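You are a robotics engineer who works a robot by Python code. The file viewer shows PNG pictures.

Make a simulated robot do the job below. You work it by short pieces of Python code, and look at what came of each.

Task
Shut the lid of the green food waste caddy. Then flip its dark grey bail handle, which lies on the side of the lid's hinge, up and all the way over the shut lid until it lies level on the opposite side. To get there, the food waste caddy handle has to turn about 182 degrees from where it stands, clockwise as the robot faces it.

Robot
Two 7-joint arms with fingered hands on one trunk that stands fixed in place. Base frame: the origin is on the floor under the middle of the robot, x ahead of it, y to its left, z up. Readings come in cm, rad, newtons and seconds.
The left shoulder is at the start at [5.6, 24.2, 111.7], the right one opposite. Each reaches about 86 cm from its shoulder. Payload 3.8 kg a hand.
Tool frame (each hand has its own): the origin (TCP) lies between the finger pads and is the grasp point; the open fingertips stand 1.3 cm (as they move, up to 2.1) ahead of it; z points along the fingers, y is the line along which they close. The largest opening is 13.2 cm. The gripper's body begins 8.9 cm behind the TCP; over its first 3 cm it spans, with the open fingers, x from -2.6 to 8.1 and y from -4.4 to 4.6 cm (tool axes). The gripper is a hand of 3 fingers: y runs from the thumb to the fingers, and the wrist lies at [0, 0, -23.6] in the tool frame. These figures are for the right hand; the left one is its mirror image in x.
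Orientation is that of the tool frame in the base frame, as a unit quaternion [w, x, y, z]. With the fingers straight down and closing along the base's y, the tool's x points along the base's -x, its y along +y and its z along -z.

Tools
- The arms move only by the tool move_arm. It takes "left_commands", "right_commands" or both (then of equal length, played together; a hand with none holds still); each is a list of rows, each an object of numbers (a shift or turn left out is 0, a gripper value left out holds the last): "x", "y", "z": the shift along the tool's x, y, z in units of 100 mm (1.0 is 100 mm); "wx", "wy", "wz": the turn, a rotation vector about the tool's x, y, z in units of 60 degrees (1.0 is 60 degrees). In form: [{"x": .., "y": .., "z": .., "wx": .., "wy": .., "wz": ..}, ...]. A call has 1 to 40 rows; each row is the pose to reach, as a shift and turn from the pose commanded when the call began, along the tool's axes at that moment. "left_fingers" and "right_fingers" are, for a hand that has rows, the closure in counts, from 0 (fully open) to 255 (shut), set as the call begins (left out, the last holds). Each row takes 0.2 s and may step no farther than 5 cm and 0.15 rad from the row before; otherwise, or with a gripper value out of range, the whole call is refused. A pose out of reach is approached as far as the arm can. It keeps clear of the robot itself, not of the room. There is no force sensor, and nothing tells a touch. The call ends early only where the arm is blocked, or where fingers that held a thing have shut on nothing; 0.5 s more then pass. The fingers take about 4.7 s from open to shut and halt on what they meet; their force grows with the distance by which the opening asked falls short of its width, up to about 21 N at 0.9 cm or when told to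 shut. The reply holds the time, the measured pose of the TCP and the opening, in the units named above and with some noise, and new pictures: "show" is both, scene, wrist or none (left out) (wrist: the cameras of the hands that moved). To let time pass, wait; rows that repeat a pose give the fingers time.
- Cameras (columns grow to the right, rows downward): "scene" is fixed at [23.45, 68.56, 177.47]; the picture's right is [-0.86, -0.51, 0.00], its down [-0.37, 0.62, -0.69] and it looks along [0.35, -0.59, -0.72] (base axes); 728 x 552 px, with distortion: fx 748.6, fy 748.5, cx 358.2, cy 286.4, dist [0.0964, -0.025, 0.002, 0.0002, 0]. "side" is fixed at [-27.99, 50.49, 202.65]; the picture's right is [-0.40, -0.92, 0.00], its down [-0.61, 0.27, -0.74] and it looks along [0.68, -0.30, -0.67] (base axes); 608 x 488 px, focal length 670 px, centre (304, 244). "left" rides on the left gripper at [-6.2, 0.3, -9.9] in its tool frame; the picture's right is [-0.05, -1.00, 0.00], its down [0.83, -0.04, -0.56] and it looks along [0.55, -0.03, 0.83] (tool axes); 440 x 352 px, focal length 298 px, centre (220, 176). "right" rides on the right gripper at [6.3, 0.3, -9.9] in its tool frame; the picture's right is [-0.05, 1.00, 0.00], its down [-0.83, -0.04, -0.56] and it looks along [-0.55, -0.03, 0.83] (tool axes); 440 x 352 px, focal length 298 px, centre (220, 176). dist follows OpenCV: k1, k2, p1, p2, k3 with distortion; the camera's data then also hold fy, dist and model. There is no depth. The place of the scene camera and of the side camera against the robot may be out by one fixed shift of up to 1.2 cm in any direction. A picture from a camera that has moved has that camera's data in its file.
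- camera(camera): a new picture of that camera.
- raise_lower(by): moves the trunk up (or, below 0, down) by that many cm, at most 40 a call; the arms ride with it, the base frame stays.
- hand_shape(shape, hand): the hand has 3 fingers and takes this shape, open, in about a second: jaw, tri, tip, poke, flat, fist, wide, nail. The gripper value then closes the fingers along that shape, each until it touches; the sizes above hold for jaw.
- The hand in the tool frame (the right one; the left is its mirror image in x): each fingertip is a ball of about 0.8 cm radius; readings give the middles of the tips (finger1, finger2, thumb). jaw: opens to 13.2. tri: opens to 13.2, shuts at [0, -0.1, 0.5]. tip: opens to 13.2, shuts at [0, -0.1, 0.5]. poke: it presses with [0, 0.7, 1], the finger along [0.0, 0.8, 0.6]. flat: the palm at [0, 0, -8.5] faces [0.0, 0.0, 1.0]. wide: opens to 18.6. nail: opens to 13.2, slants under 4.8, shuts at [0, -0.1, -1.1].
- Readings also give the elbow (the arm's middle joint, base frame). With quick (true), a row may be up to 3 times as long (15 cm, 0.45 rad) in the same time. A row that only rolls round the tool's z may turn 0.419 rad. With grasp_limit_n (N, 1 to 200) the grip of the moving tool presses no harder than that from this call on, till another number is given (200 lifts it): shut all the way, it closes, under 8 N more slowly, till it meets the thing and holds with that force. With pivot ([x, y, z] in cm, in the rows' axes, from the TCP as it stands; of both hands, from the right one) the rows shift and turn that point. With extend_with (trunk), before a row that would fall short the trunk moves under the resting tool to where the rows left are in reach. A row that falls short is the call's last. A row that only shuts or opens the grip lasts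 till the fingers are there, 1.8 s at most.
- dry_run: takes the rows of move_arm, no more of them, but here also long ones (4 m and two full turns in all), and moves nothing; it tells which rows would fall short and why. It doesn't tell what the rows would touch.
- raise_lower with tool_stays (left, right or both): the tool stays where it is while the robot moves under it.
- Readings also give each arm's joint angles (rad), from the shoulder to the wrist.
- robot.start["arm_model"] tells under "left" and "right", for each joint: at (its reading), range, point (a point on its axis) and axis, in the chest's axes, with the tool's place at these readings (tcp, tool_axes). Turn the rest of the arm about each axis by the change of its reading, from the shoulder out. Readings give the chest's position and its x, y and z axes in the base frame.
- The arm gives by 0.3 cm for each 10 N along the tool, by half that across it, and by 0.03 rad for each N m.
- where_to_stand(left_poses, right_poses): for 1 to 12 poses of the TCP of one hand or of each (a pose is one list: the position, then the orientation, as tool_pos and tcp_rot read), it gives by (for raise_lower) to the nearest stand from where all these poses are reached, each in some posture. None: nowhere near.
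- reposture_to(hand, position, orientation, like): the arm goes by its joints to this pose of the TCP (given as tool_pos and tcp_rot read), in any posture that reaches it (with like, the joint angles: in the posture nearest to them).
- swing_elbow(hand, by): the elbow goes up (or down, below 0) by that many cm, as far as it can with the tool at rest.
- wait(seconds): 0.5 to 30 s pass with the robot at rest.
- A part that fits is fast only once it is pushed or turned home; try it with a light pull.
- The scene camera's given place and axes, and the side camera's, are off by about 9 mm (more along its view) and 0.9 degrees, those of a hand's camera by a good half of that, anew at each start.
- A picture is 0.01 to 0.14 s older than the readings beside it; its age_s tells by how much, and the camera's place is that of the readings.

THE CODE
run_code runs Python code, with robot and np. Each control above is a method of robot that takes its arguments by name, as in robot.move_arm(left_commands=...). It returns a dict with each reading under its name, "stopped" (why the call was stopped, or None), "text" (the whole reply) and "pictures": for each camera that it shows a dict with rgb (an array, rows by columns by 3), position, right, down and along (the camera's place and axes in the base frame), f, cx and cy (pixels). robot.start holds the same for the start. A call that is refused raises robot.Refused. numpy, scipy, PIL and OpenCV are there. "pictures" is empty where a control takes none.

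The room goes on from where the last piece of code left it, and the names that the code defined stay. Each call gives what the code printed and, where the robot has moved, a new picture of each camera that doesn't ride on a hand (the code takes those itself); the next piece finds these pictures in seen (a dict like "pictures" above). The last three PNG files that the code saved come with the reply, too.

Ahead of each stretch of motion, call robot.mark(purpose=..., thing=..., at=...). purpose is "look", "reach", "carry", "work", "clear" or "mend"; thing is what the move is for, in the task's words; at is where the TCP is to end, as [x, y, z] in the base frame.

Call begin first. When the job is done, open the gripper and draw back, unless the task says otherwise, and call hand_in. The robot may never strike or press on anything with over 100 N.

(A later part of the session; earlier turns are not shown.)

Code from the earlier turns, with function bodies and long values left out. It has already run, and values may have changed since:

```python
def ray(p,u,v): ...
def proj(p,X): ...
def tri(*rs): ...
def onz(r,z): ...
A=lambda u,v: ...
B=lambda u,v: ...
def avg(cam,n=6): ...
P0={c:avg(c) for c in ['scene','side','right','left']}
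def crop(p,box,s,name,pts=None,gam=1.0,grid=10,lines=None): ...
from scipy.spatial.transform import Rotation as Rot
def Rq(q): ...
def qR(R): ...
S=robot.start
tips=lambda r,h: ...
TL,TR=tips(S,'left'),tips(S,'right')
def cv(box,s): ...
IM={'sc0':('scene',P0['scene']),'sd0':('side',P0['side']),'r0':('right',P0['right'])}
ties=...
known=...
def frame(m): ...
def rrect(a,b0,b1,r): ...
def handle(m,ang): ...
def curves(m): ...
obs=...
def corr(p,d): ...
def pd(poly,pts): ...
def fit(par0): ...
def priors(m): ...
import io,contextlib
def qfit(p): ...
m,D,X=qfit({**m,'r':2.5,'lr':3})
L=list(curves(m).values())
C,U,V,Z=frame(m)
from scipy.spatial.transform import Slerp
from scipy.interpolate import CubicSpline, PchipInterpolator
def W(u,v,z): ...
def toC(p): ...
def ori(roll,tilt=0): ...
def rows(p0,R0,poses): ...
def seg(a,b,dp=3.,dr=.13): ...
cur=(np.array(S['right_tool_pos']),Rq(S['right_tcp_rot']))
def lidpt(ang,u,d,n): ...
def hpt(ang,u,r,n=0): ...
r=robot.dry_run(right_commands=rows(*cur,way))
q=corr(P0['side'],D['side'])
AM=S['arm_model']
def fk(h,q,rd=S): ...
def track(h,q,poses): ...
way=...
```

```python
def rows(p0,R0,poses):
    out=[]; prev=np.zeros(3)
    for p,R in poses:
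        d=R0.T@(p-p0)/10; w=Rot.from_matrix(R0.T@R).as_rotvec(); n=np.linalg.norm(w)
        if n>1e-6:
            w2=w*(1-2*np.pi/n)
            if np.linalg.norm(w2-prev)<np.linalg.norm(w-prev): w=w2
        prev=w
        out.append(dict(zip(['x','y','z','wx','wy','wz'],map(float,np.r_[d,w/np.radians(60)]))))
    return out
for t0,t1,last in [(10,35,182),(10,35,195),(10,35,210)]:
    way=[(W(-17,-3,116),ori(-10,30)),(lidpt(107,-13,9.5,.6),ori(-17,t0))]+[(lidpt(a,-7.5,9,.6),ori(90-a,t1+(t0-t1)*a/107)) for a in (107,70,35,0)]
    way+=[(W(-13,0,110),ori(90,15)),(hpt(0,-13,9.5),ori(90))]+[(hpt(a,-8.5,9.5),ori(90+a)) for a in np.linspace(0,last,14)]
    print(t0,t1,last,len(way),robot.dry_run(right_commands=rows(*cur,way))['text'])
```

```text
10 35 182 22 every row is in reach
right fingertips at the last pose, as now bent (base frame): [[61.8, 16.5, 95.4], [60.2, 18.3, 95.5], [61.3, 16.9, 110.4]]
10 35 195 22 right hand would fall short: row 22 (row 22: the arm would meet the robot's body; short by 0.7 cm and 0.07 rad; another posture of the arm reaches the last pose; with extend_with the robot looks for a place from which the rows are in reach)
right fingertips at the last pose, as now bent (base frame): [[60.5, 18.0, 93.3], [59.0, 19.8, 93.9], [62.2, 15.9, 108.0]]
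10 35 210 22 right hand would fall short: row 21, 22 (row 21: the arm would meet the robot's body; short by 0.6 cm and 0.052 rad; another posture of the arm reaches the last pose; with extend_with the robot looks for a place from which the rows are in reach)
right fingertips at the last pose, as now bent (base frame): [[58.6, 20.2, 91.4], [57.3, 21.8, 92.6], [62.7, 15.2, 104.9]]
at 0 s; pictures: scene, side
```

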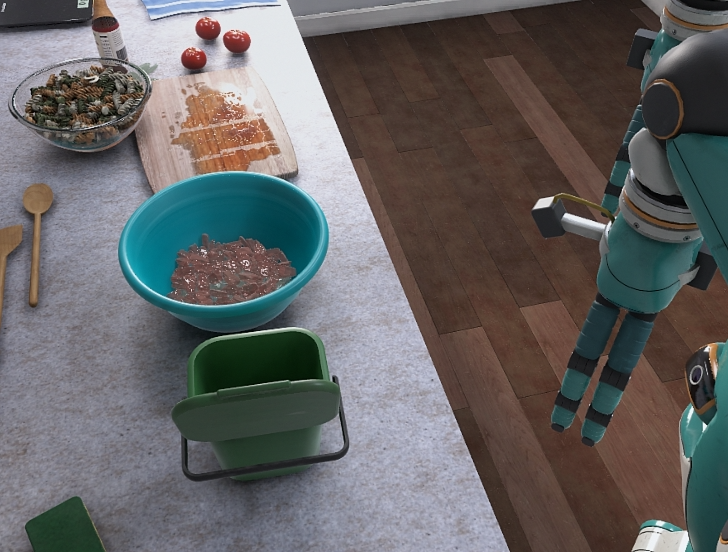

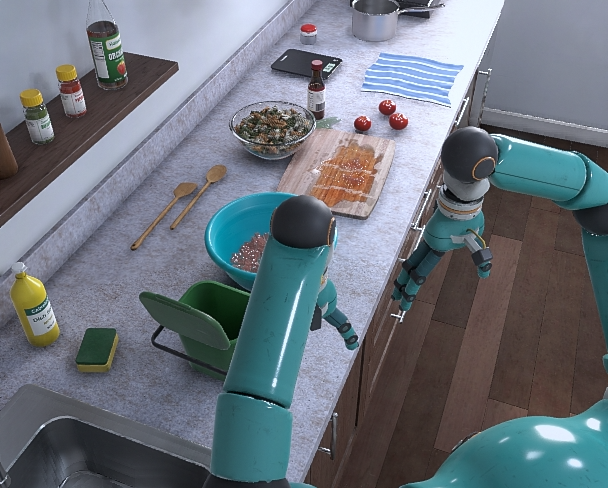

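```python
def ease(n,a=.2):
    t=np.linspace(0,1,401); v=np.minimum(1,np.minimum(t,1-t)/a+.15); s=np.r_[0,np.cumsum((v[1:]+v[:-1])/2)]; s/=s[-1]
    return np.interp(np.arange(1,n+1)/n,t,s)
def lidpose(ang,u,d,n,roll,tilt,th=np.array([0,-3.3,.7])):
    R=ori(roll,tilt); return lidpt(ang,u,d,n)-R@th,R
def steps(a,ps):
    l=[a]+ps; return max(np.linalg.norm(l[i+1][0]-l[i][0]) for i in range(len(ps))),max(Rot.from_matrix(l[i][1].T@l[i+1][1]).magnitude() for i in range(len(ps)))
for r0 in (-150,-160,-175):
    pre=lidpose(107,-13,10.5,2.7,r0,5)
    app=[(cur[0]+(pre[0]-cur[0])*t+4*t*(1-t)*(3*U-1*V),ori(40.5+(r0-40.5)*t,90-85*t)) for t in np.linspace(0,1,9)[1:]]
    way=app+[lidpose(107,-5.5,10.5,2.7,r0,5),lidpose(70,-5.5,10.5,2.1,-145,12),lidpose(22,-6,10.5,2.1,-110,35),lidpose(0,-5.5,10.5,2.1,-90,42)]
    way+=[(W(-13,0,107),ori(-90,25)),(hpt(0,-13,9.5),ori(-90))]+[(hpt(a,-8.5,9.5),ori(-90+a)) for a in np.linspace(0,195,7)]+[(hpt(182,-18,9.5),ori(92))]
    print(r0,robot.dry_run(right_commands=rows(*cur,way))['text'])
    if r0==-160: _=track('right',S['right_joint angles'],way)
```

```text
-150 every row is in reach
right fingertips at the last pose, as now bent (base frame): [[53.3, 11.7, 110.3], [54.9, 9.9, 110.2], [53.7, 11.2, 95.4]]
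-160 every row is in reach
right fingertips at the last pose, as now bent (base frame): [[53.3, 11.7, 110.3], [54.9, 9.9, 110.2], [53.7, 11.2, 95.4]]
[ 2.63  0.68 -1.07  1.45  2.16 -1.88 -0.43] 0.0 elbow [ 30. -24. 137.] wrist [ 30.   2. 151.]
[ 2.55  0.66 -1.02  1.55  1.96 -1.74 -0.81] 0.0 elbow [ 31. -24. 135.] wrist [ 30.   3. 148.]
[ 2.48  0.64 -1.01  1.66  1.75 -1.59 -1.17] 0.0 elbow [ 33. -23. 134.] wrist [ 29.   4. 144.]
[ 2.43  0.62 -1.05  1.78  1.52 -1.45 -1.5 ] 0.0 elbow [ 34. -23. 132.] wrist [ 28.   5. 140.]
[ 2.41  0.59 -1.15  1.87  1.26 -1.31 -1.77] 0.0 elbow [ 35. -22. 131.] wrist [ 28.   7. 134.]
[ 2.42  0.54 -1.3   1.94  0.96 -1.2  -1.98] 0.0 elbow [ 35. -21. 130.] wrist [ 27.   8. 129.]
[ 2.45  0.46 -1.48  1.95  0.63 -1.17 -2.13] 0.0 elbow [ 34. -18. 130.] wrist [ 27.  10. 123.]
[ 2.51  0.32 -1.68  1.9   0.34 -1.22 -2.27] 0.0 elbow [ 33. -13. 130.] wrist [ 27.  12. 116.]
[ 2.46  0.21 -1.7   1.57  0.34 -1.01 -2.33] 0.0 elbow [ 33. -10. 128.] wrist [ 32.  17. 116.]
[ 2.4   0.4  -1.64  1.63  0.48 -0.87 -2.28] 0.0 elbow [ 35. -17. 128.] wrist [ 37.  12. 120.]
[ 2.33  0.5  -1.54  1.53  1.13 -0.83 -2.31] 0.0 elbow [ 36. -20. 127.] wrist [ 42.   9. 123.]
[ 2.26  0.45 -1.5   1.45  1.25 -0.89 -2.12] 0.0 elbow [ 37. -19. 125.] wrist [ 44.  10. 122.]
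[ 2.2   0.53 -1.51  1.87  0.62 -1.01 -1.55] 0.0 elbow [ 38. -22. 123.] wrist [ 35.   7. 117.]
[ 2.    0.18 -1.63  1.81 -0.14 -1.37 -1.22] 0.0 elbow [ 38. -13. 113.] wrist [ 27.  13. 103.]
[ 2.01  0.13 -1.62  1.62 -0.13 -1.23 -1.21] 0.0 elbow [ 37. -11. 113.] wrist [ 31.  16. 103.]
[ 1.89  0.2  -1.38  1.69 -0.12 -1.18 -0.93] 0.0 elbow [ 38. -14. 111.] wrist [ 31.  15. 108.]
[ 1.74  0.25 -1.14  1.74 -0.09 -1.11 -0.65] 0.0 elbow [ 38. -17. 107.] wrist [ 34.  12. 112.]
[ 1.55  0.27 -0.91  1.77 -0.06 -1.01 -0.36] 0.0 elbow [ 37. -20. 102.] wrist [ 37.   8. 113.]
[ 1.34  0.22 -0.71  1.77 -0.02 -0.88 -0.09] 0.0 elbow [ 34. -21.  96.] wrist [ 41.   4. 110.]
[ 1.14  0.11 -0.54  1.73  0.02 -0.75  0.16] 0.0 elbow [ 30. -20.  90.] wrist [ 43.   2. 106.]
[ 0.95 -0.07 -0.41  1.67  0.08 -0.62  0.38] 0.0 elbow [ 24. -16.  86.] wrist [ 43.   2. 101.]
[ 0.82  0.11 -0.49  2.08  0.07 -0.83  0.28] 0.0 elbow [ 22. -23.  83.] wrist [ 36.  -5. 103.]
-175 every row is in reach
right fingertips at the last pose, as now bent (base frame): [[53.3, 11.7, 110.3], [54.9, 9.9, 110.2], [53.7, 11.2, 95.4]]
at 0 s; pictures: scene, side
```

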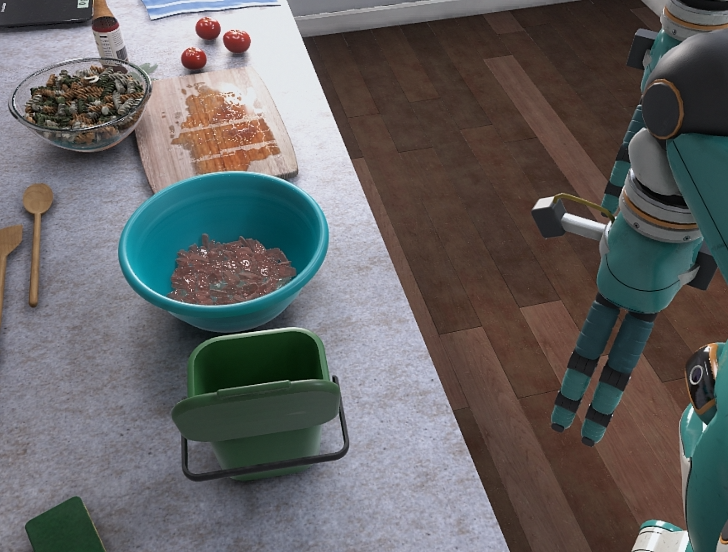

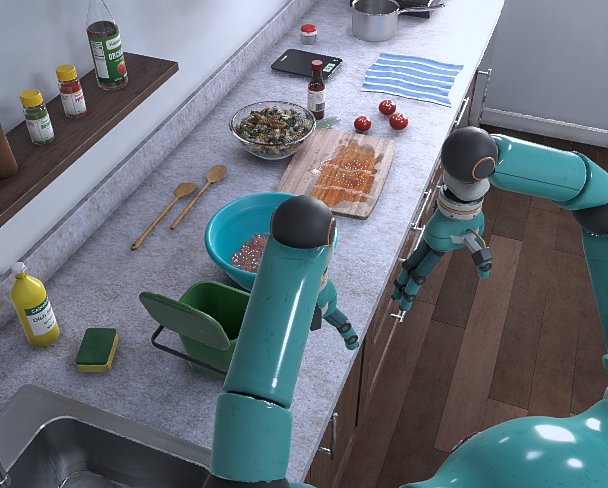

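```python
hist=[]
def go(poses,fingers=None,**kw):
    global cur,last
    print('steps',np.round(steps(cur,poses),3),len(poses))
    if fingers is not None: kw['right_fingers']=fingers
    r=robot.move_arm(right_commands=rows(*cur,poses),**kw); last=r; hist.append(r)
    p=np.array(r['right_tool_pos']); R=Rq(r['right_tcp_rot'])
    cur=poses[-1]
    print(r['text']); print('stopped',r['stopped'],'err',(p-cur[0]).round(2),Rot.from_matrix(R@cur[1].T).as_rotvec().round(3)); print('tips',toC(tips(r,'right')))
    return r
r0=-160
pre=lidpose(107,-13.5,10.5,2.8,r0,5)
app=[(cur[0]+(pre[0]-cur[0])*t+4*t*(1-t)*(3*U-1*V),ori(np.degrees(m['yaw'])+(r0-np.degrees(m['yaw']))*t,90-85*t)) for t in ease(30,.12)]
print(robot.dry_run(right_commands=rows(*cur,app))['text'])
robot.mark(purpose='reach',thing='lid of the green food waste caddy',at=[float(v) for v in pre[0]])
r=go(app,158)
P1={c:avg(c,4) for c in ['scene','side','right']}; R1=r
crop(corr(P1['right'],D['right']),(0,0,440,352),3,'a.png',gam=.8,lines=L[:4],grid=20,pts=tips(r,'right'))
```

```text
every row is in reach
right fingertips at the last pose, as now bent (base frame): [[49.2, 22.2, 112.8], [48.5, 22.7, 110.6], [40.0, 33.3, 116.8]]
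steps [1.512 0.139] 30
time_s: 6.5
left_tool_pos: [25.75, 26.71, 130.07]
left_tcp_rot: [0.0, 0.0, 1.0, 0.0]
left_finger_gap: 13.18
left_shape: jaw
left_fingertips: [[-1.24, 7.44, 0.52], [1.16, 7.44, 0.57], [0.01, -7.5, 0.43]]
left_joint angles: [0.618, 2.532, 0.513, 1.639, -0.431, 2.009, -0.888]
left_elbow: [4.93, 42.15, 138.68]
right_tool_pos: [44.02, 27.52, 114.28]
right_tcp_rot: [-0.34, 0.725, 0.133, 0.585]
right_finger_gap: 5.12
right_shape: jaw
right_fingertips: [[1.21, 3.33, 0.52], [-1.18, 3.3, 0.42], [0.01, -3.43, 0.38]]
right_joint angles: [2.505, 0.316, -1.672, 1.918, 0.34, -1.239, -2.267]
right_elbow: [33.43, -13.03, 130.21]
right joints allow a turn about the tool's z of: [4.014, -1.222]
trunk travel left (down, up): [-42.2, 6.0]
chest position: [2.35, 0.08, 112.4]
chest axes: [[0.9365, 0.0, -0.3506], [0.0, 1.0, -0.0001], [0.3506, 0.0001, 0.9365]]
stopped None err [-0.1   0.02  0.  ] [-0.002 -0.004  0.002]
tips [[-13.83   6.   114.25]
 [-14.13   6.83 112.03]
 [-13.89  12.76 115.41]]
at 6 s; pictures: scene, side, a.png
```

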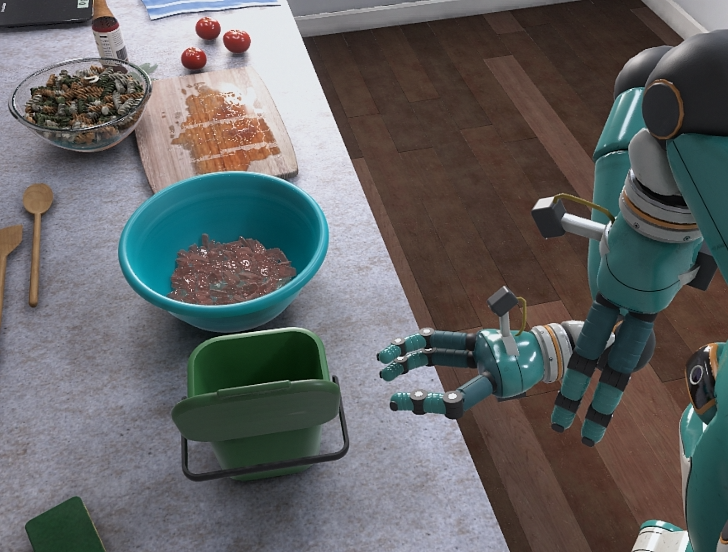

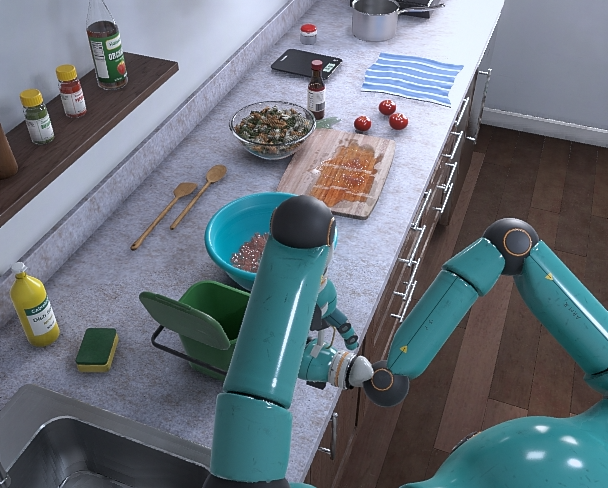

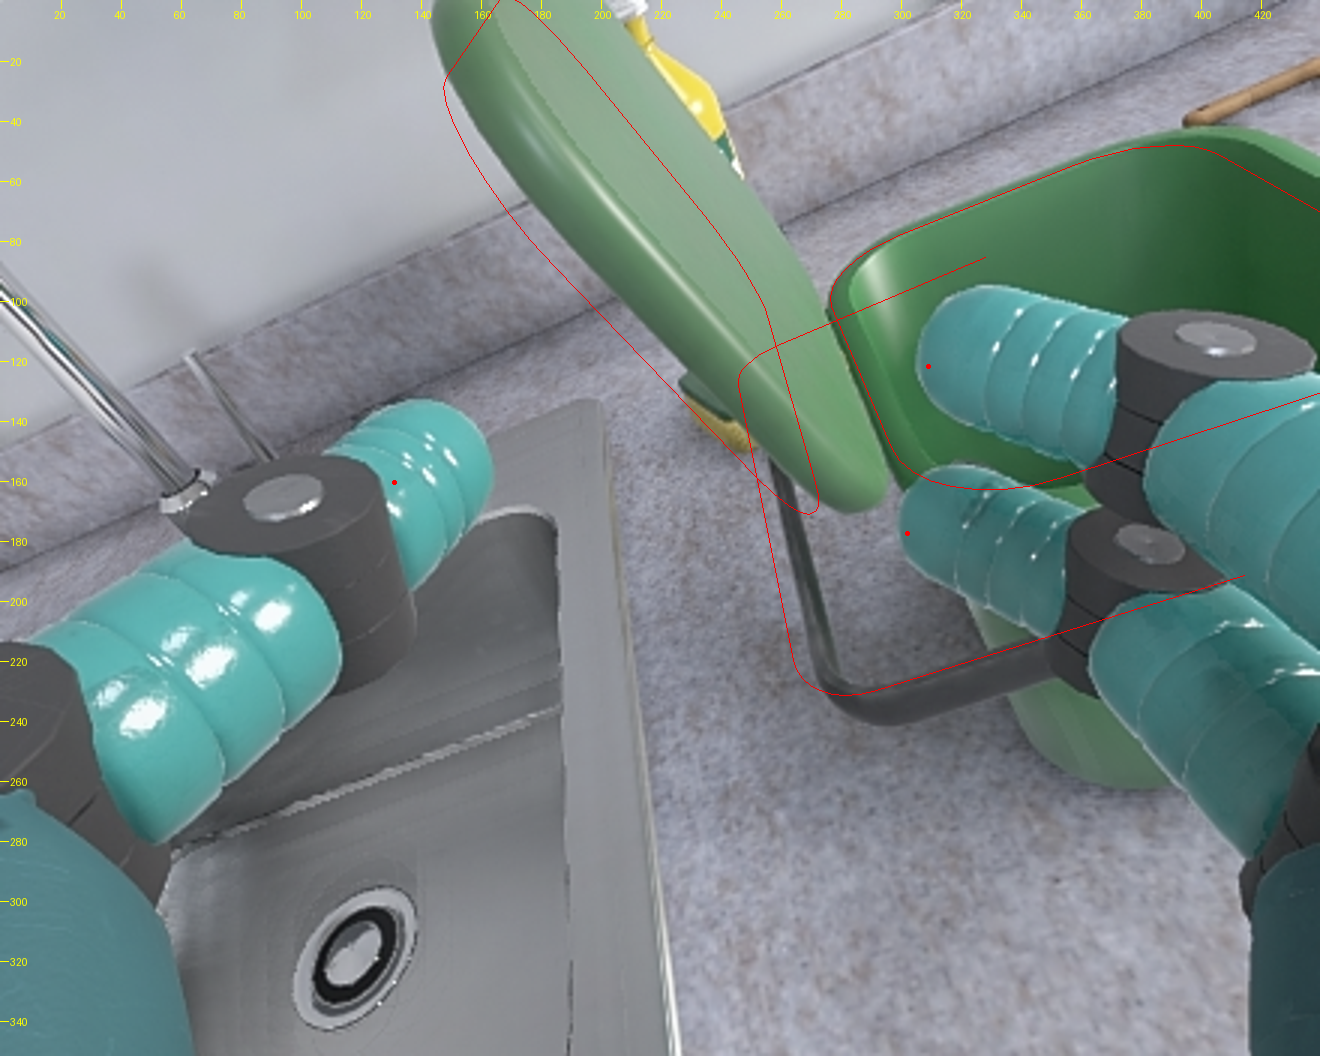

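```python
crop(corr(P1['scene'],D['scene']),(360,310,500,430),7,'a.png',pts=tips(R1,'right'))
crop(corr(P1['right'],D['right']),(220,10,440,270),5,'b.png',gam=.8)
crop(corr(P0['right'],D['right']),(0,60,440,240),3,'c.png',gam=.8,pts=TR,grid=20)
```

```text
at 6 s; pictures: a.png, b.png, c.png
```

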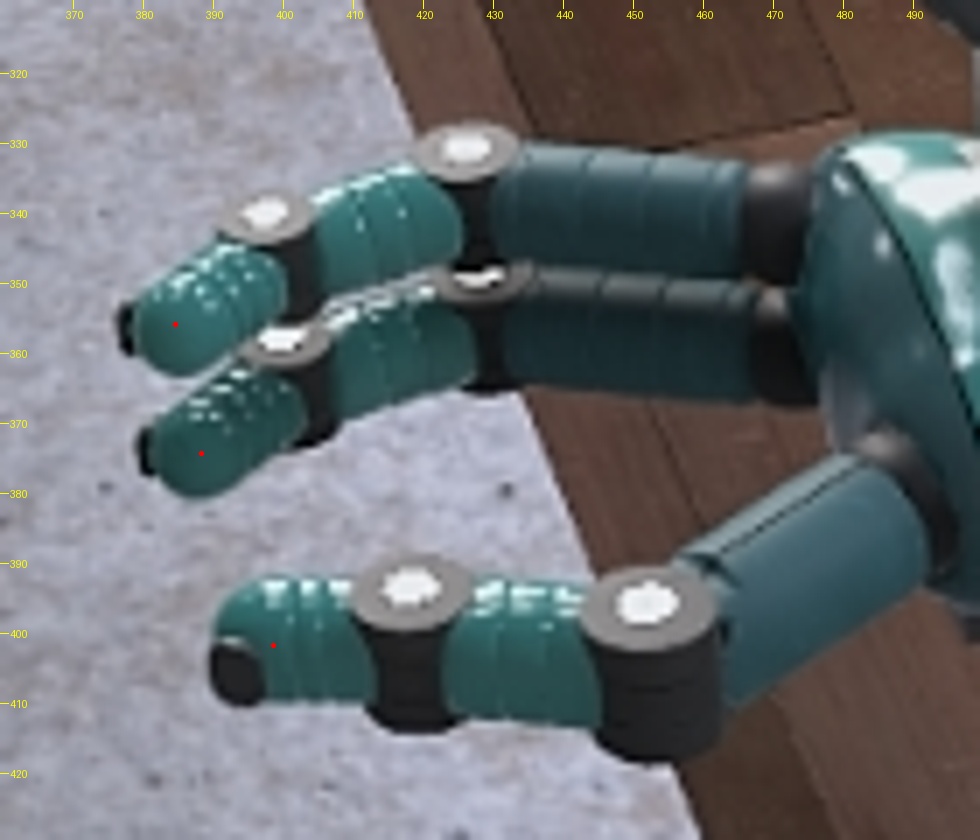

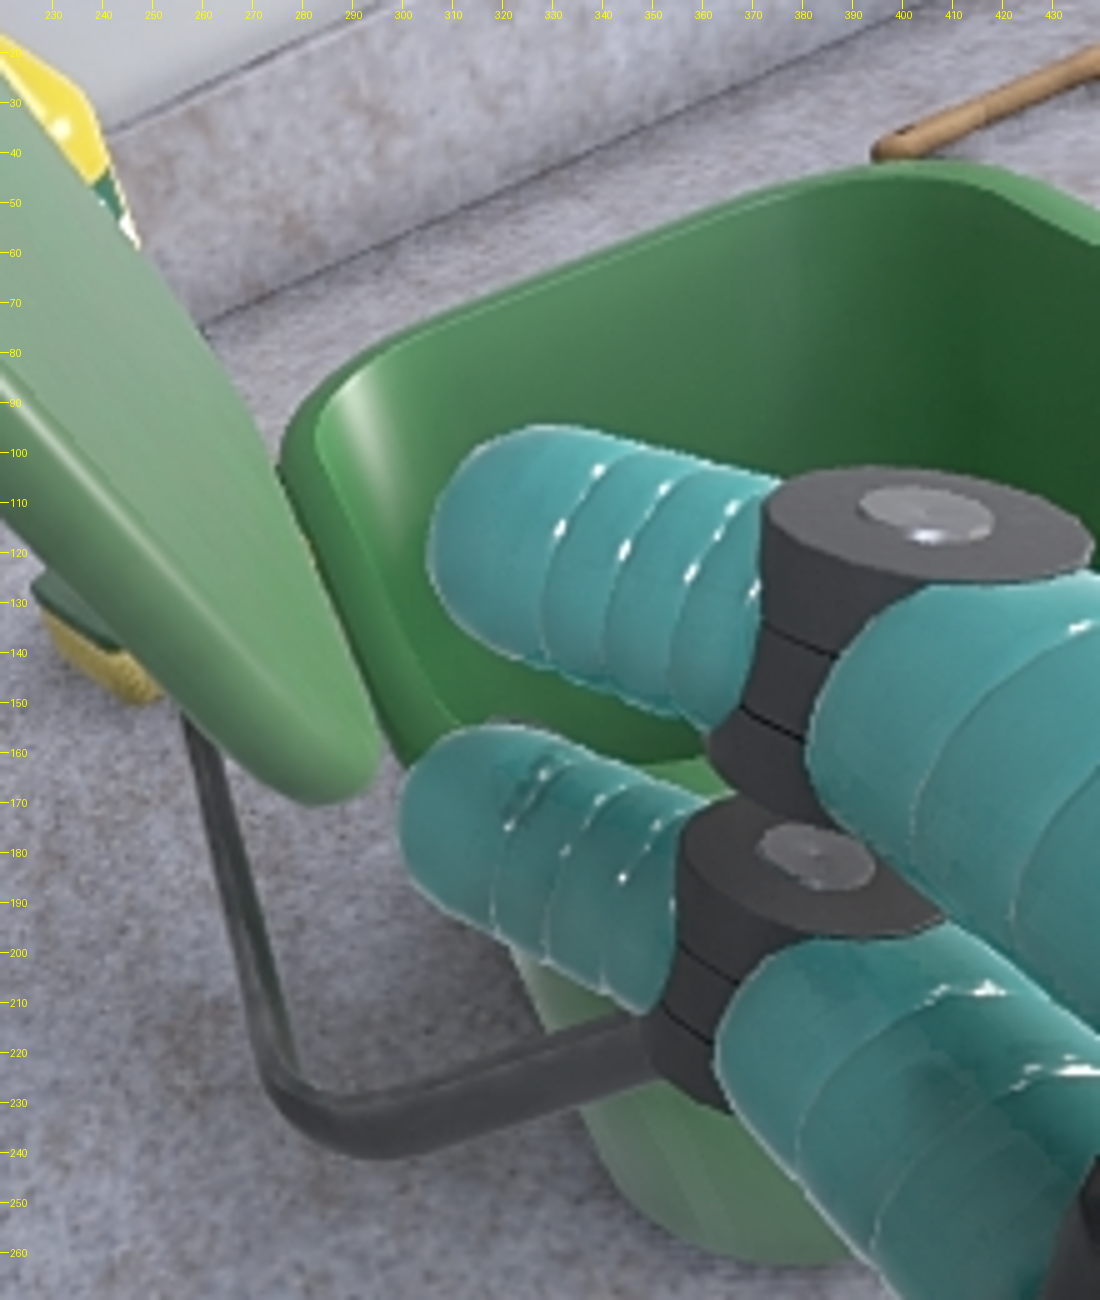

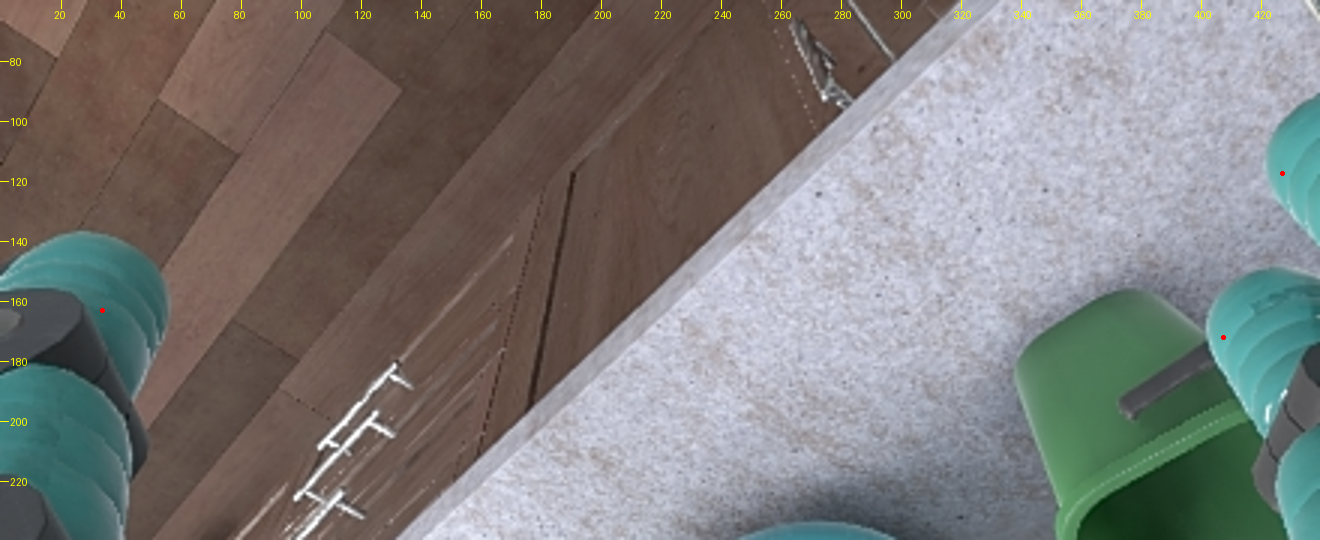

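```python
IM['r1']=('right',P1['right']); IM['sc1']=('scene',P1['scene'])
T1=tips(R1,'right'); s7=cv((360,310),7); r5=cv((220,10),5); r3=cv((0,0),3); r03=cv((0,60),3)
known+=[('sc1',T1[i],uv) for i,uv in enumerate(s7((180,325),(197,447),(268,636)))]
known+=[('r1',T1[0],r5((548,543))[0]),('r1',T1[1],r5((500,825))[0]),('r1',T1[2],r3((424,468))[0]),('r0',TR[2],r03((86,304))[0]),('r0',TR[1],r03((1273,325))[0])]
obs+=[('r1','rim',r5((440,705),(370,570),(316,435),(350,375),(520,292),(740,202),(900,177),(1000,192),(1080,236),(640,757))),
 ('r1','handle',r5((212,780),(245,930),(280,1070),(320,1115),(385,1122),(500,1090),(620,1053))),
 ('r1','lid',r3((500,190),(600,295),(700,385),(790,468)))]
ties[8]['r1']=r5((905,131))[0]
m,D,X=fit(m)
C,U,V,Z=frame(m); L=list(curves(m).values())
crop(corr(P1['right'],D['right']),(0,0,440,352),3,'a.png',gam=.8,lines=L[:4],grid=20,pts=T1)
```

```text
{'cx': (61.28, 0.13), 'cy': (29.45, 0.08), 'yaw': (0.71, 0.01), 'zr': (105.95, 0.12), 'a': (7.44, 0.06), 'b': (6.21, 0.05), 'r': (3.3, 0.2), 'zh': (102.99, 0.19), 'ha': (9.11, 0.06), 'hL': (10.19, 0.12), 'hr': (1.68, 0.18), 'hang': (-0.06, 0.02), 'hv': (-0.02, 0.09), 'lang': (1.92, 0.02), 'lo': (0.98, 0.15), 'la': (8.0, 0.14), 'l0': (-0.48, 0.6), 'l1': (14.35, 0.57), 'lr': (3.28, 0.53), 'tu': (3.39, 0.1), 'tv': (11.66, 0.33), 'tz': (119.76, 0.42), 'bx': (81.82, 0.36), 'by': (9.79, 0.2), 'bz': (103.08, 0.32), 'br': (15.21, 0.13), 'ex': (39.04, 0.19), 'eyaw': (0.78, 0.0), 'ez': (90.8, 0.52)}
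{'scene': array([-0.643,  0.22 , -0.542, -0.005,  0.   ,  0.002]), 'side': array([-0.108, -0.185,  0.761,  0.008,  0.006, -0.002]), 'right': array([-0.501,  0.293,  1.181, -0.008,  0.008,  0.   ]), 'left': array([-0.,  0.,  0.,  0., -0., -0.])}
[-0.  -0.1  0.   0.1]
[-0.  -0.1  0.   0.2]
[-0.  -0.1  0.   0.1]
[ 0.   0.1 -0.  -0.2]
[-0.1 -0.2  0.   0.3]
[ 0.   0.1  0.  -0.1]
[-0.  -0.1 -0.   0.2]
[-0.1  0.3  0.3  0.2 -0.1  0.6]
[ 0.2 -0.1  0.1  0.6 -0.   0.5]
[ 0.1  0.7 -0.  -0.  -0.4  0.8]
[ 0.   0.1  0.  -0.1]
[-0. -0. -0.  0.]
[-0.  -0.   0.  -0.1]
[-0.7 -0.7]
[ 0. -0.]
[0.4 0.1]
[-0.8  0.3]
[-0.7  0.1]
[ 0.7 -0.4]
[-0.5  0.2]
[0.5 0.9]
[0.7 1.2]
[-0.9 -2. ]
[-1.   0.8]
[-3.2  1.2]
[ 3.2 -0.8]
[4.4 1.5]
[-0.2 -0.1  0.3 -0.2 -0.5 -0.7 -0.6 -0.1 -0.1  0.3  0.2]
[ 0.1 -0.1 -0.3 -0.2 -0.2 -0.4  0.2]
[-0.3 -0.3  0.2  0.4  0.3  0.6  0.8  0.3  0.  -0.2  0.2]
[ 0.2  0.1 -0.4 -0.  -0.1  0.   0.1  0.  -0.  -0.1 -0.2]
[ 0.1  0.   0.3  0.1  0.7  0.1 -0.1]
[-0.5 -0.6]
[-0.2 -0.3 -0.2  0.6  0.3  0.1 -0.2 -0.3  0.3 -0.1  0.   0.2]
[-0.  -0.1 -0.3 -0.4 -0.6 -0.5  0.6  0.  -0.1  0.1 -0.1  0.2  1.1]
[-0.5 -0.5  0.2  0.5  0.2  0.1 -0.7 -0.4  0.3  0.3]
[-0.2 -0.2 -0.1  0.3  0.4  0.3 -0.3]
[-0.1 -0.1 -0.   0.4  0.5  0.4 -0.3  0.2  1.1]
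[ 0.1 -0.1 -0.3  0.4]
[ 0.7  0.2 -1.6]
[ 1.   0.1 -0.8]
[ 0.1  0.4 -0.5  0.2  0.1  0.8 -0.3  0.3 -0.1 -0.4]
[-0.6  0.1  0.   0.2 -0.2  0.2  0.5]
[ 0.2  1.   0.2 -0.4]
[-0.   0.3]
[ 0.4 -0.4]
[ 0.1 -0. ]
[-0.2 -0.1]
[0.3 0.8]
[-0.3 -0.1]
[-0.8  0.3 -0.5 -0.5  0.   0.1]
[-0.1 -0.2  0.8  0.8  0.5 -0.2]
[-1.7  1.   3.  -1.4  1.3  0. ]
[-0.  0.  0.  0. -0. -0.]
[-0.2 -1.3  0.1 -0.6  1.6  0.6]
at 6 s; pictures: a.png
```

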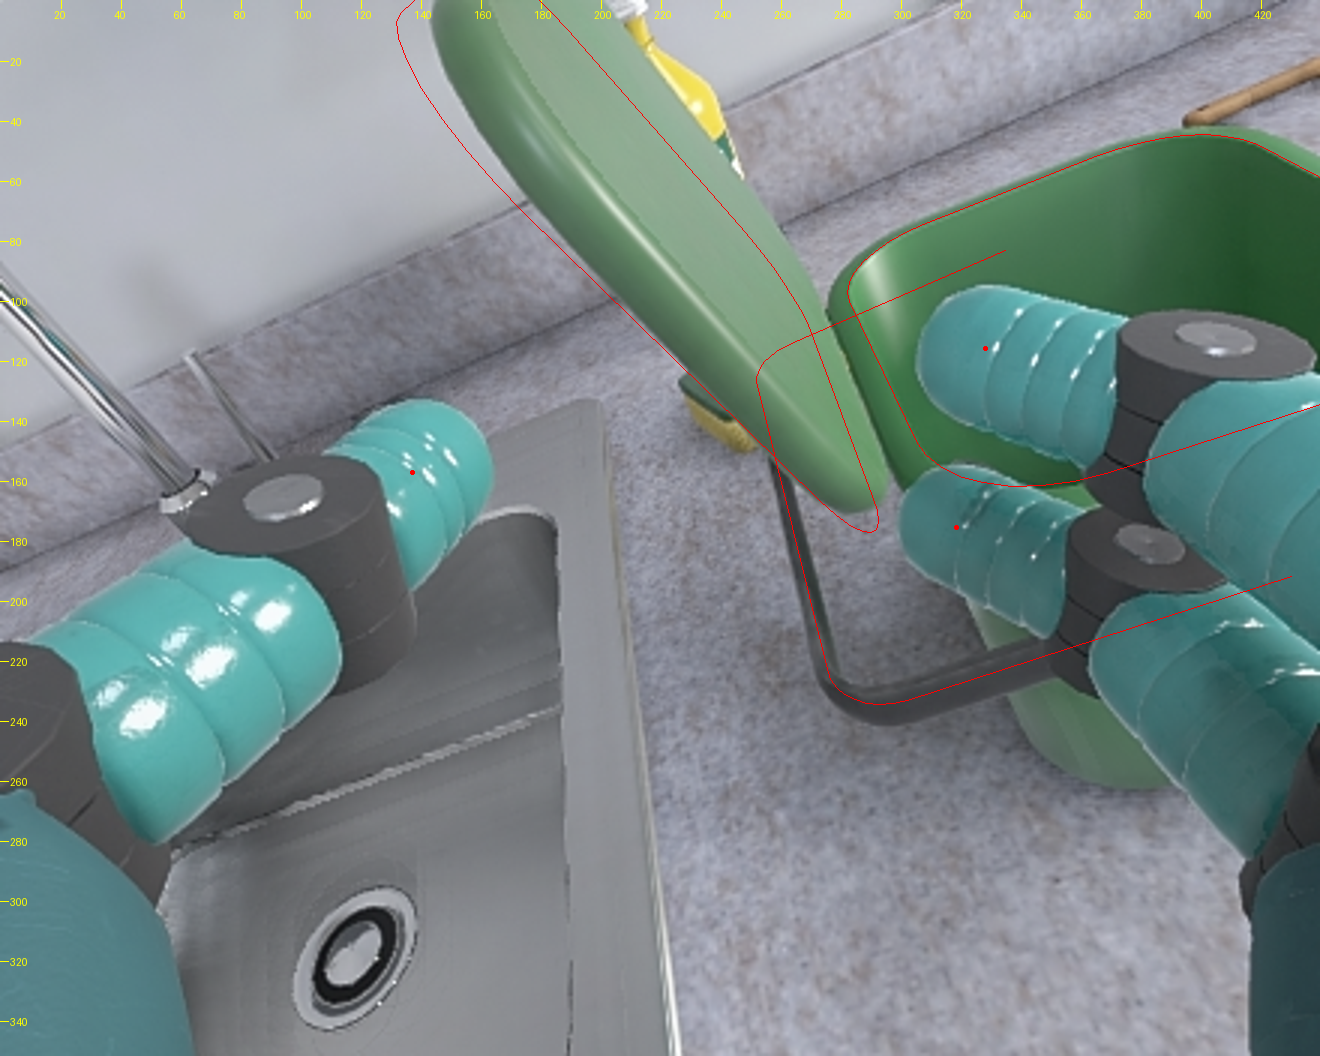

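```python
FT=np.array(last['right_fingertips']); th=FT[2]
ANG=[0,22,45,70,108.5]
froll=PchipInterpolator(ANG,[-90,-108,-127,-145,-160]); ftilt=PchipInterpolator(ANG,[42,35,22,12,5])
fu=PchipInterpolator(ANG,[-5.5,-6,-4.8,-5,-5.5]); fn=PchipInterpolator(ANG,[2.1,2.1,2.1,2.1,2.7])
LP=lambda a:lidpose(a,float(fu(a)),10.7,float(fn(a)),float(froll(a)),float(ftilt(a)),th)
def line(a,b,ts):
    s=Slerp([0,1],Rot.from_matrix([a[1],b[1]])); return [(a[0]+(b[0]-a[0])*t,s(min(t,1)).as_matrix()) for t in ts]
def relLid(p,a):
    a=np.radians(a); w=p-lidpt(0,0,0,0); return np.c_[w@U,w@(-np.cos(a)*V+np.sin(a)*Z),w@(np.sin(a)*V+np.cos(a)*Z)].round(1)
for a in (108.5,90,70,50,35,22,10,0):
    p,R=LP(a); t=p+FT@R.T; print(a,toC(t).round(1).tolist(),relLid(t[:2],a).tolist())
ins=line(cur,LP(108.5),[.12,.36,.62,.86,1])
robot.mark(purpose='reach',thing='lid of the green food waste caddy',at=[float(v) for v in ins[-1][0]])
r=go(ins)
arc=[LP(108.5+(50-108.5)*t) for t in ease(11)]
robot.mark(purpose='work',thing='lid of the green food waste caddy',at=[float(v) for v in arc[-1][0]])
r=go(arc)
P2={c:avg(c,3) for c in ['scene','side','right']}; R2=r
L=list(curves({**m,'lang':np.radians(50),'lo':1.25,'l0':.3,'l1':13.5}).values())
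crop(corr(P2['right'],D['right']),(0,0,440,352),3,'a.png',gam=.8,lines=L[:3],grid=20,pts=tips(r,'right'))
crop(corr(P2['scene'],D['scene']),(160,270,400,490),5,'b.png',gam=.6,lines=L[:3])
crop(corr(P2['side'],D['side']),(130,250,290,400),5,'c.png',gam=.6,lines=L[:3])
```

```text
108.5 [[-5.5, 6.1, 114.0], [-5.8, 7.0, 111.8], [-5.5, 12.9, 115.2]] [[-5.5, 7.4, -3.3], [-5.8, 5.6, -1.8]]
90 [[-5.3, 2.6, 114.8], [-5.7, 3.6, 112.7], [-5.2, 9.2, 116.6]] [[-5.3, 8.9, -4.3], [-5.7, 6.7, -3.3]]
70 [[-5.5, -1.0, 113.9], [-6.0, 0.4, 112.0], [-5.0, 5.2, 116.7]] [[-5.5, 10.1, -4.7], [-6.0, 7.9, -4.1]]
50 [[-6.1, -3.7, 111.4], [-6.8, -1.9, 110.0], [-4.8, 1.6, 115.5]] [[-6.1, 11.0, -4.6], [-6.7, 8.7, -4.1]]
35 [[-7.6, -5.0, 109.0], [-8.3, -2.9, 108.1], [-5.3, -0.6, 113.8]] [[-7.6, 11.5, -4.3], [-8.3, 9.2, -3.9]]
22 [[-9.4, -5.4, 106.9], [-9.8, -3.2, 106.3], [-6.0, -2.2, 111.9]] [[-9.4, 11.8, -3.8], [-9.8, 9.5, -3.4]]
10 [[-9.9, -5.4, 104.8], [-10.2, -3.0, 104.6], [-5.9, -3.3, 109.9]] [[-9.9, 11.9, -3.3], [-10.2, 9.6, -3.1]]
0 [[-9.9, -5.0, 102.9], [-10.0, -2.6, 103.0], [-5.5, -3.8, 108.0]] [[-9.9, 11.9, -3.0], [-10.0, 9.5, -2.9]]
steps [2.17 0.  ] 5
time_s: 7.9
left_tool_pos: [25.76, 26.7, 130.07]
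left_tcp_rot: [0.0, 0.0, 1.0, 0.0]
left_finger_gap: 13.18
left_shape: jaw
left_fingertips: [[-1.24, 7.44, 0.52], [1.16, 7.44, 0.57], [0.01, -7.5, 0.43]]
left_joint angles: [0.618, 2.532, 0.513, 1.639, -0.431, 2.009, -0.888]
left_elbow: [4.93, 42.15, 138.68]
right_tool_pos: [50.61, 32.8, 114.2]
right_tcp_rot: [-0.339, 0.725, 0.133, 0.584]
right_finger_gap: 5.12
right_shape: jaw
right_fingertips: [[1.21, 3.33, 0.52], [-1.18, 3.3, 0.42], [0.01, -3.43, 0.38]]
right_joint angles: [2.456, 0.197, -1.7, 1.555, 0.332, -1.005, -2.335]
right_elbow: [33.59, -9.88, 127.39]
right joints allow a turn about the tool's z of: [6.283, -1.396]
trunk travel left (down, up): [-42.2, 6.0]
chest position: [2.36, 0.07, 112.4]
chest axes: [[0.9365, 0.0, -0.3507], [0.0, 1.0, 0.0], [0.3507, 0.0, 0.9365]]
stopped None err [ 0.14 -0.11  0.1 ] [-0.004 -0.003  0.002]
tips [[ -5.42   5.93 114.17]
 [ -5.72   6.77 111.95]
 [ -5.47  12.7  115.33]]
steps [1.248 0.088] 11
time_s: 10.5
left_tool_pos: [25.77, 26.69, 130.07]
left_tcp_rot: [0.0, 0.0, 1.0, 0.0]
left_finger_gap: 13.18
left_shape: jaw
left_fingertips: [[-1.24, 7.44, 0.52], [1.16, 7.44, 0.57], [0.01, -7.5, 0.43]]
left_joint angles: [0.618, 2.532, 0.513, 1.639, -0.431, 2.009, -0.888]
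left_elbow: [4.93, 42.15, 138.68]
right_tool_pos: [57.05, 25.1, 113.23]
right_tcp_rot: [-0.408, 0.815, -0.059, 0.408]
right_finger_gap: 5.11
right_shape: jaw
right_fingertips: [[1.13, 3.41, 0.52], [-1.18, 3.3, 0.42], [0.01, -3.43, 0.38]]
right_joint angles: [2.354, 0.454, -1.604, 1.574, 0.684, -0.78, -2.271]
right_elbow: [36.08, -18.49, 127.19]
right joints allow a turn about the tool's z of: [6.283, -2.094]
trunk travel left (down, up): [-42.2, 6.0]
chest position: [2.37, 0.06, 112.4]
chest axes: [[0.9364, 0.0, -0.3508], [0.0, 1.0, 0.0001], [0.3508, -0.0001, 0.9364]]
stopped None err [-0.02  0.03  0.05] [ 0.002 -0.001  0.007]
tips [[ -6.14  -3.65 111.32]
 [ -6.73  -1.83 110.01]
 [ -4.83   1.68 115.55]]
at 11 s; pictures: scene, side, a.png, b.png, c.png
```

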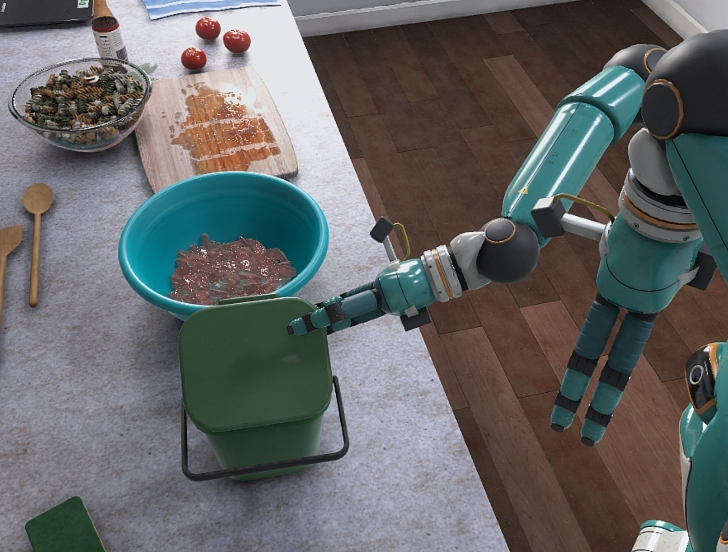

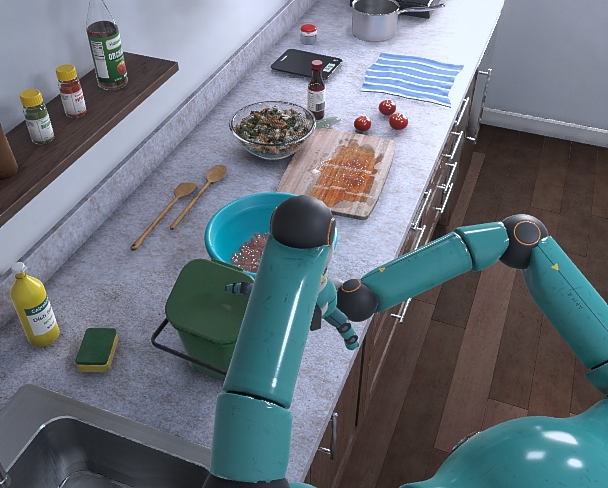

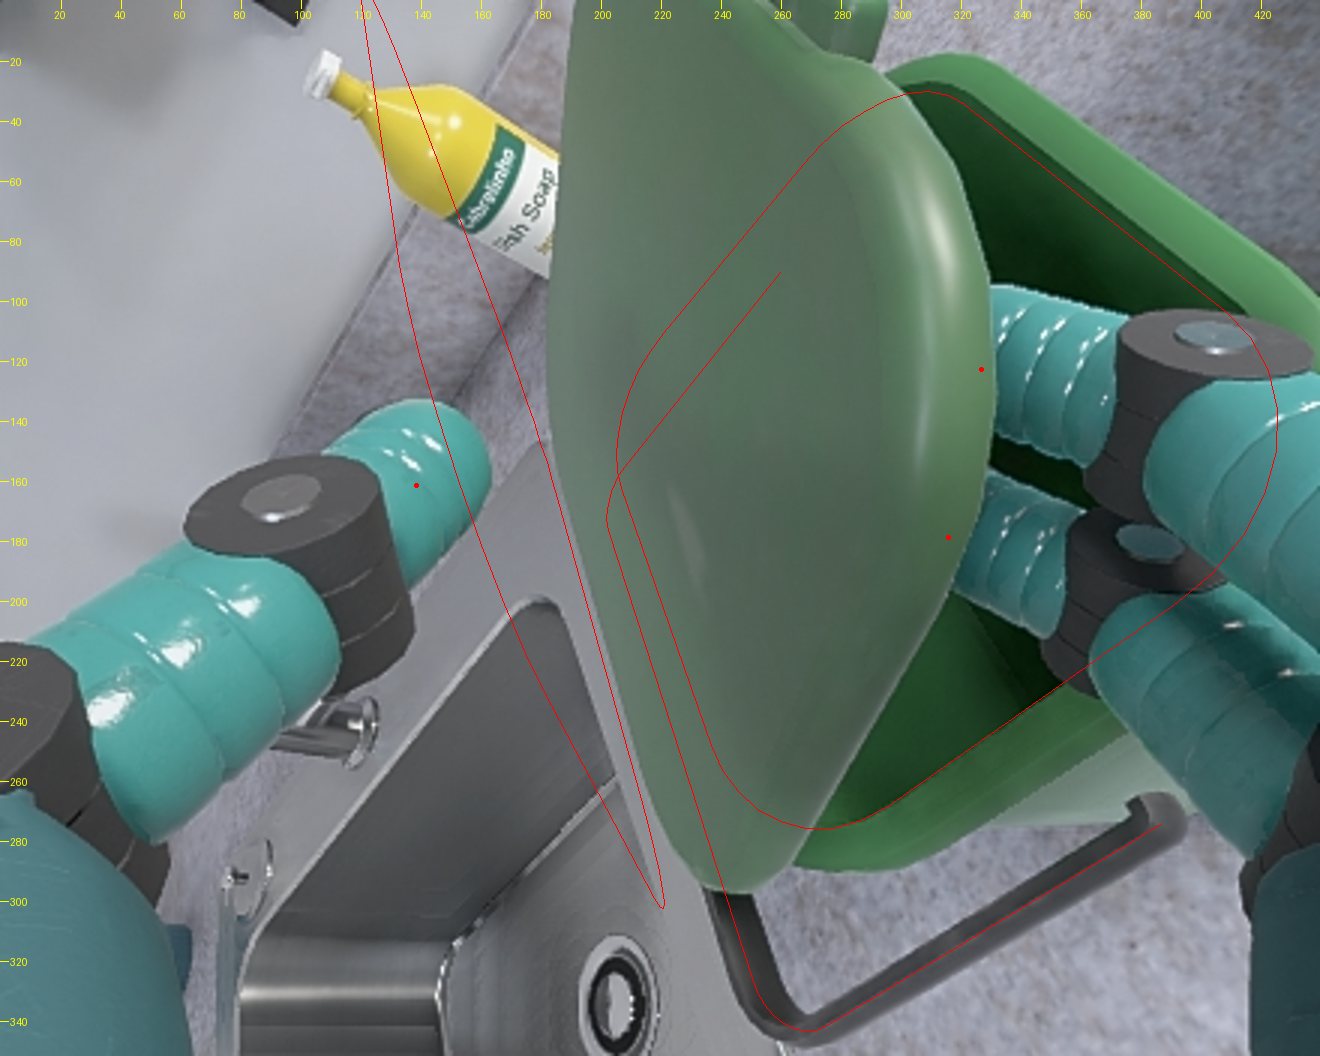

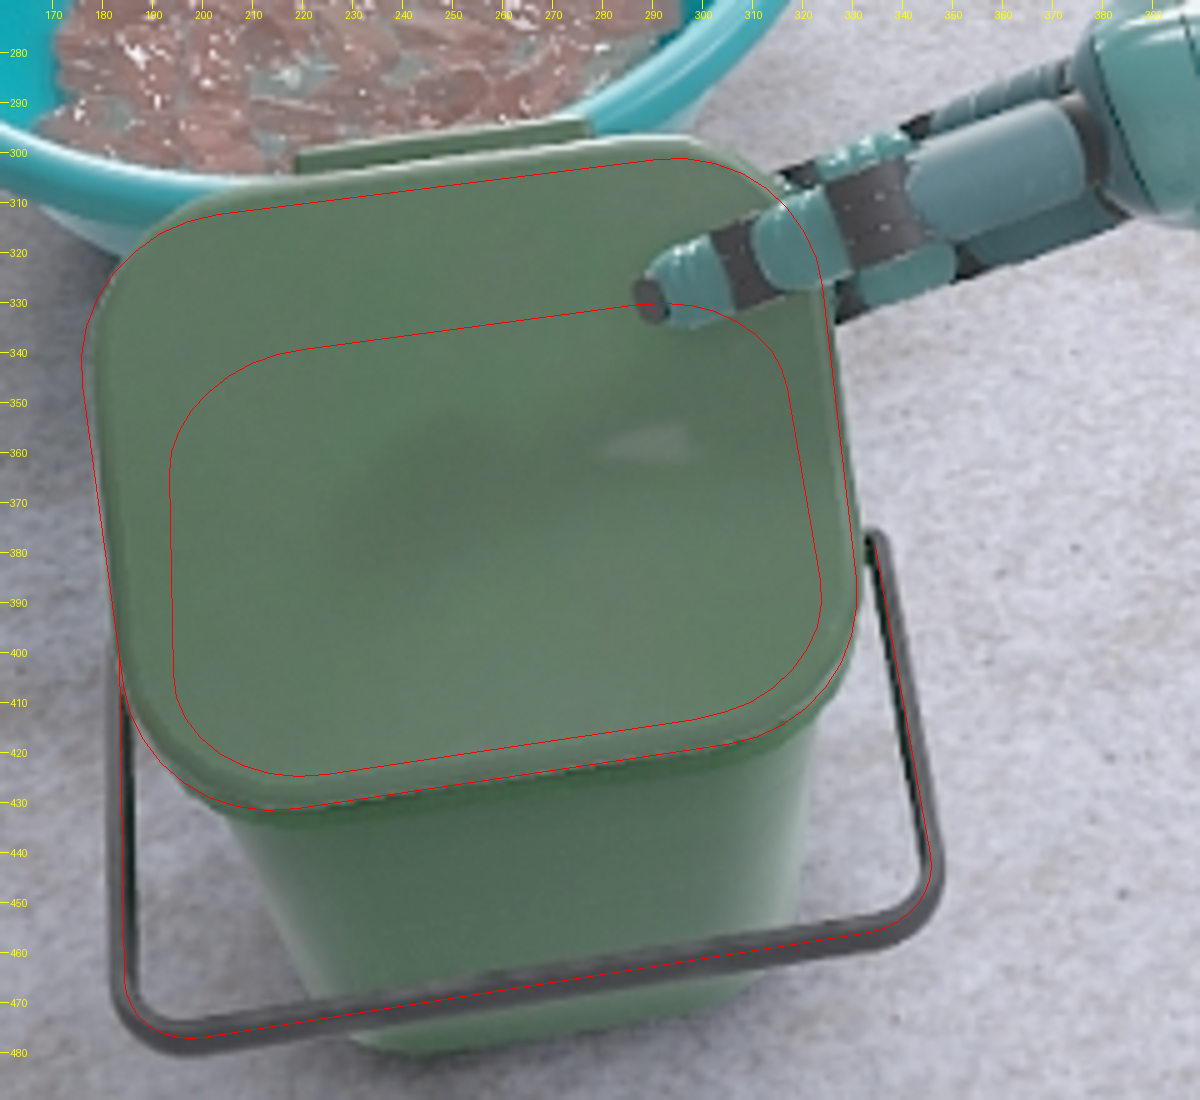

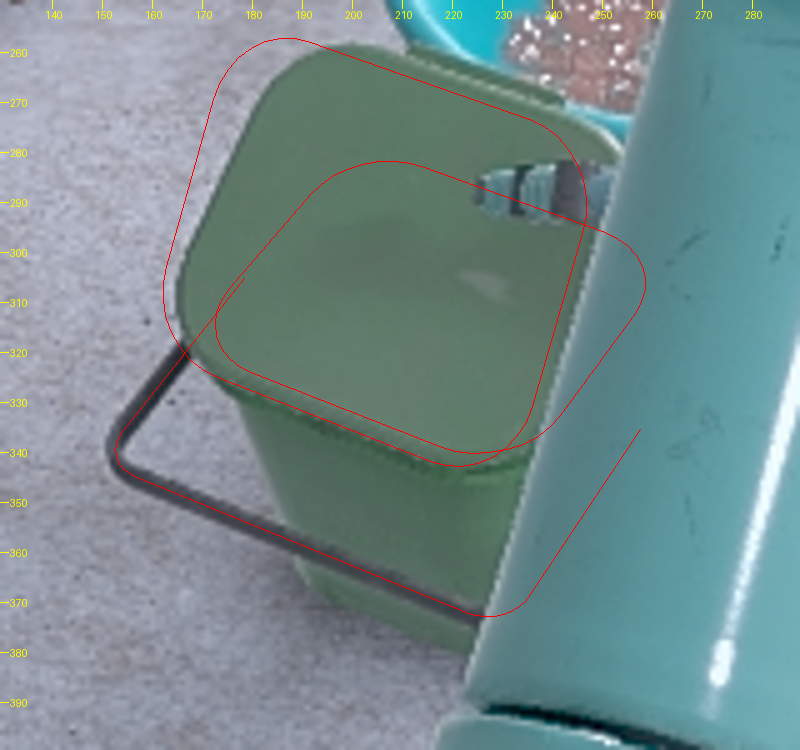

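```python
fm=FT[:2].mean(0)
def fpose(u,v,z,roll,tilt):
    R=ori(roll,tilt); return W(u,v,z)-R@fm,R
k0=np.r_[toC(cur[0]+cur[1]@fm),float(froll(50)),float(ftilt(50))]
K=np.array([k0,[-7.2,-2.6,108.1,-110,27],[-8.2,-2.5,107.15,-100,27],[-9.1,-2.4,106.65,-94,27],[-9.9,-2.3,106.1,-90,27]])
sp=PchipInterpolator([0,.35,.58,.8,1],K)
ps=[fpose(*sp(t)) for t in ease(11,.15)]
robot.mark(purpose='work',thing='lid of the green food waste caddy',at=[float(v) for v in ps[-1][0]])
r=go(ps)
P3={c:avg(c,4) for c in ['scene','side','right']}; R3=r
L=list(curves({**m,'lang':0,'lo':1.25,'l0':.3,'l1':13.5}).values())
crop(corr(P3['right'],D['right']),(0,0,440,352),3,'a.png',gam=.8,lines=L[1:3],grid=20,pts=tips(r,'right'))
crop(corr(P3['scene'],D['scene']),(160,270,400,490),5,'b.png',gam=.6,lines=L[1:3])
crop(corr(P3['side'],D['side']),(130,250,290,400),5,'c.png',gam=.6,lines=L[1:3])
```

```text
steps [0.69 0.12] 11
time_s: 13.0
left_tool_pos: [25.76, 26.7, 130.07]
left_tcp_rot: [0.0, 0.0, 1.0, 0.0]
left_finger_gap: 13.18
left_shape: jaw
left_fingertips: [[-1.24, 7.44, 0.52], [1.16, 7.44, 0.57], [0.01, -7.5, 0.43]]
left_joint angles: [0.618, 2.532, 0.513, 1.639, -0.431, 2.009, -0.888]
left_elbow: [4.93, 42.15, 138.68]
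right_tool_pos: [56.06, 22.07, 109.24]
right_tcp_rot: [-0.476, 0.773, -0.356, 0.221]
right_finger_gap: 5.09
right_shape: jaw
right_fingertips: [[1.13, 3.41, 0.52], [-1.18, 3.3, 0.42], [0.01, -3.43, 0.38]]
right_joint angles: [2.182, 0.506, -1.435, 1.665, 0.768, -0.92, -1.787]
right_elbow: [38.02, -21.26, 122.65]
right joints allow a turn about the tool's z of: [6.109, -2.793]
trunk travel left (down, up): [-42.2, 6.0]
chest position: [2.36, 0.07, 112.4]
chest axes: [[0.9365, 0.0, -0.3508], [0.0, 1.0, 0.0], [0.3508, 0.0, 0.9365]]
stopped None err [ 0.    0.08 -0.03] [ 0.002 -0.006  0.   ]
tips [[ -9.83  -3.37 105.96]
 [ -9.87  -1.06 106.1 ]
 [ -6.88  -2.23 112.13]]
at 13 s; pictures: scene, side, a.png, b.png, c.png
```

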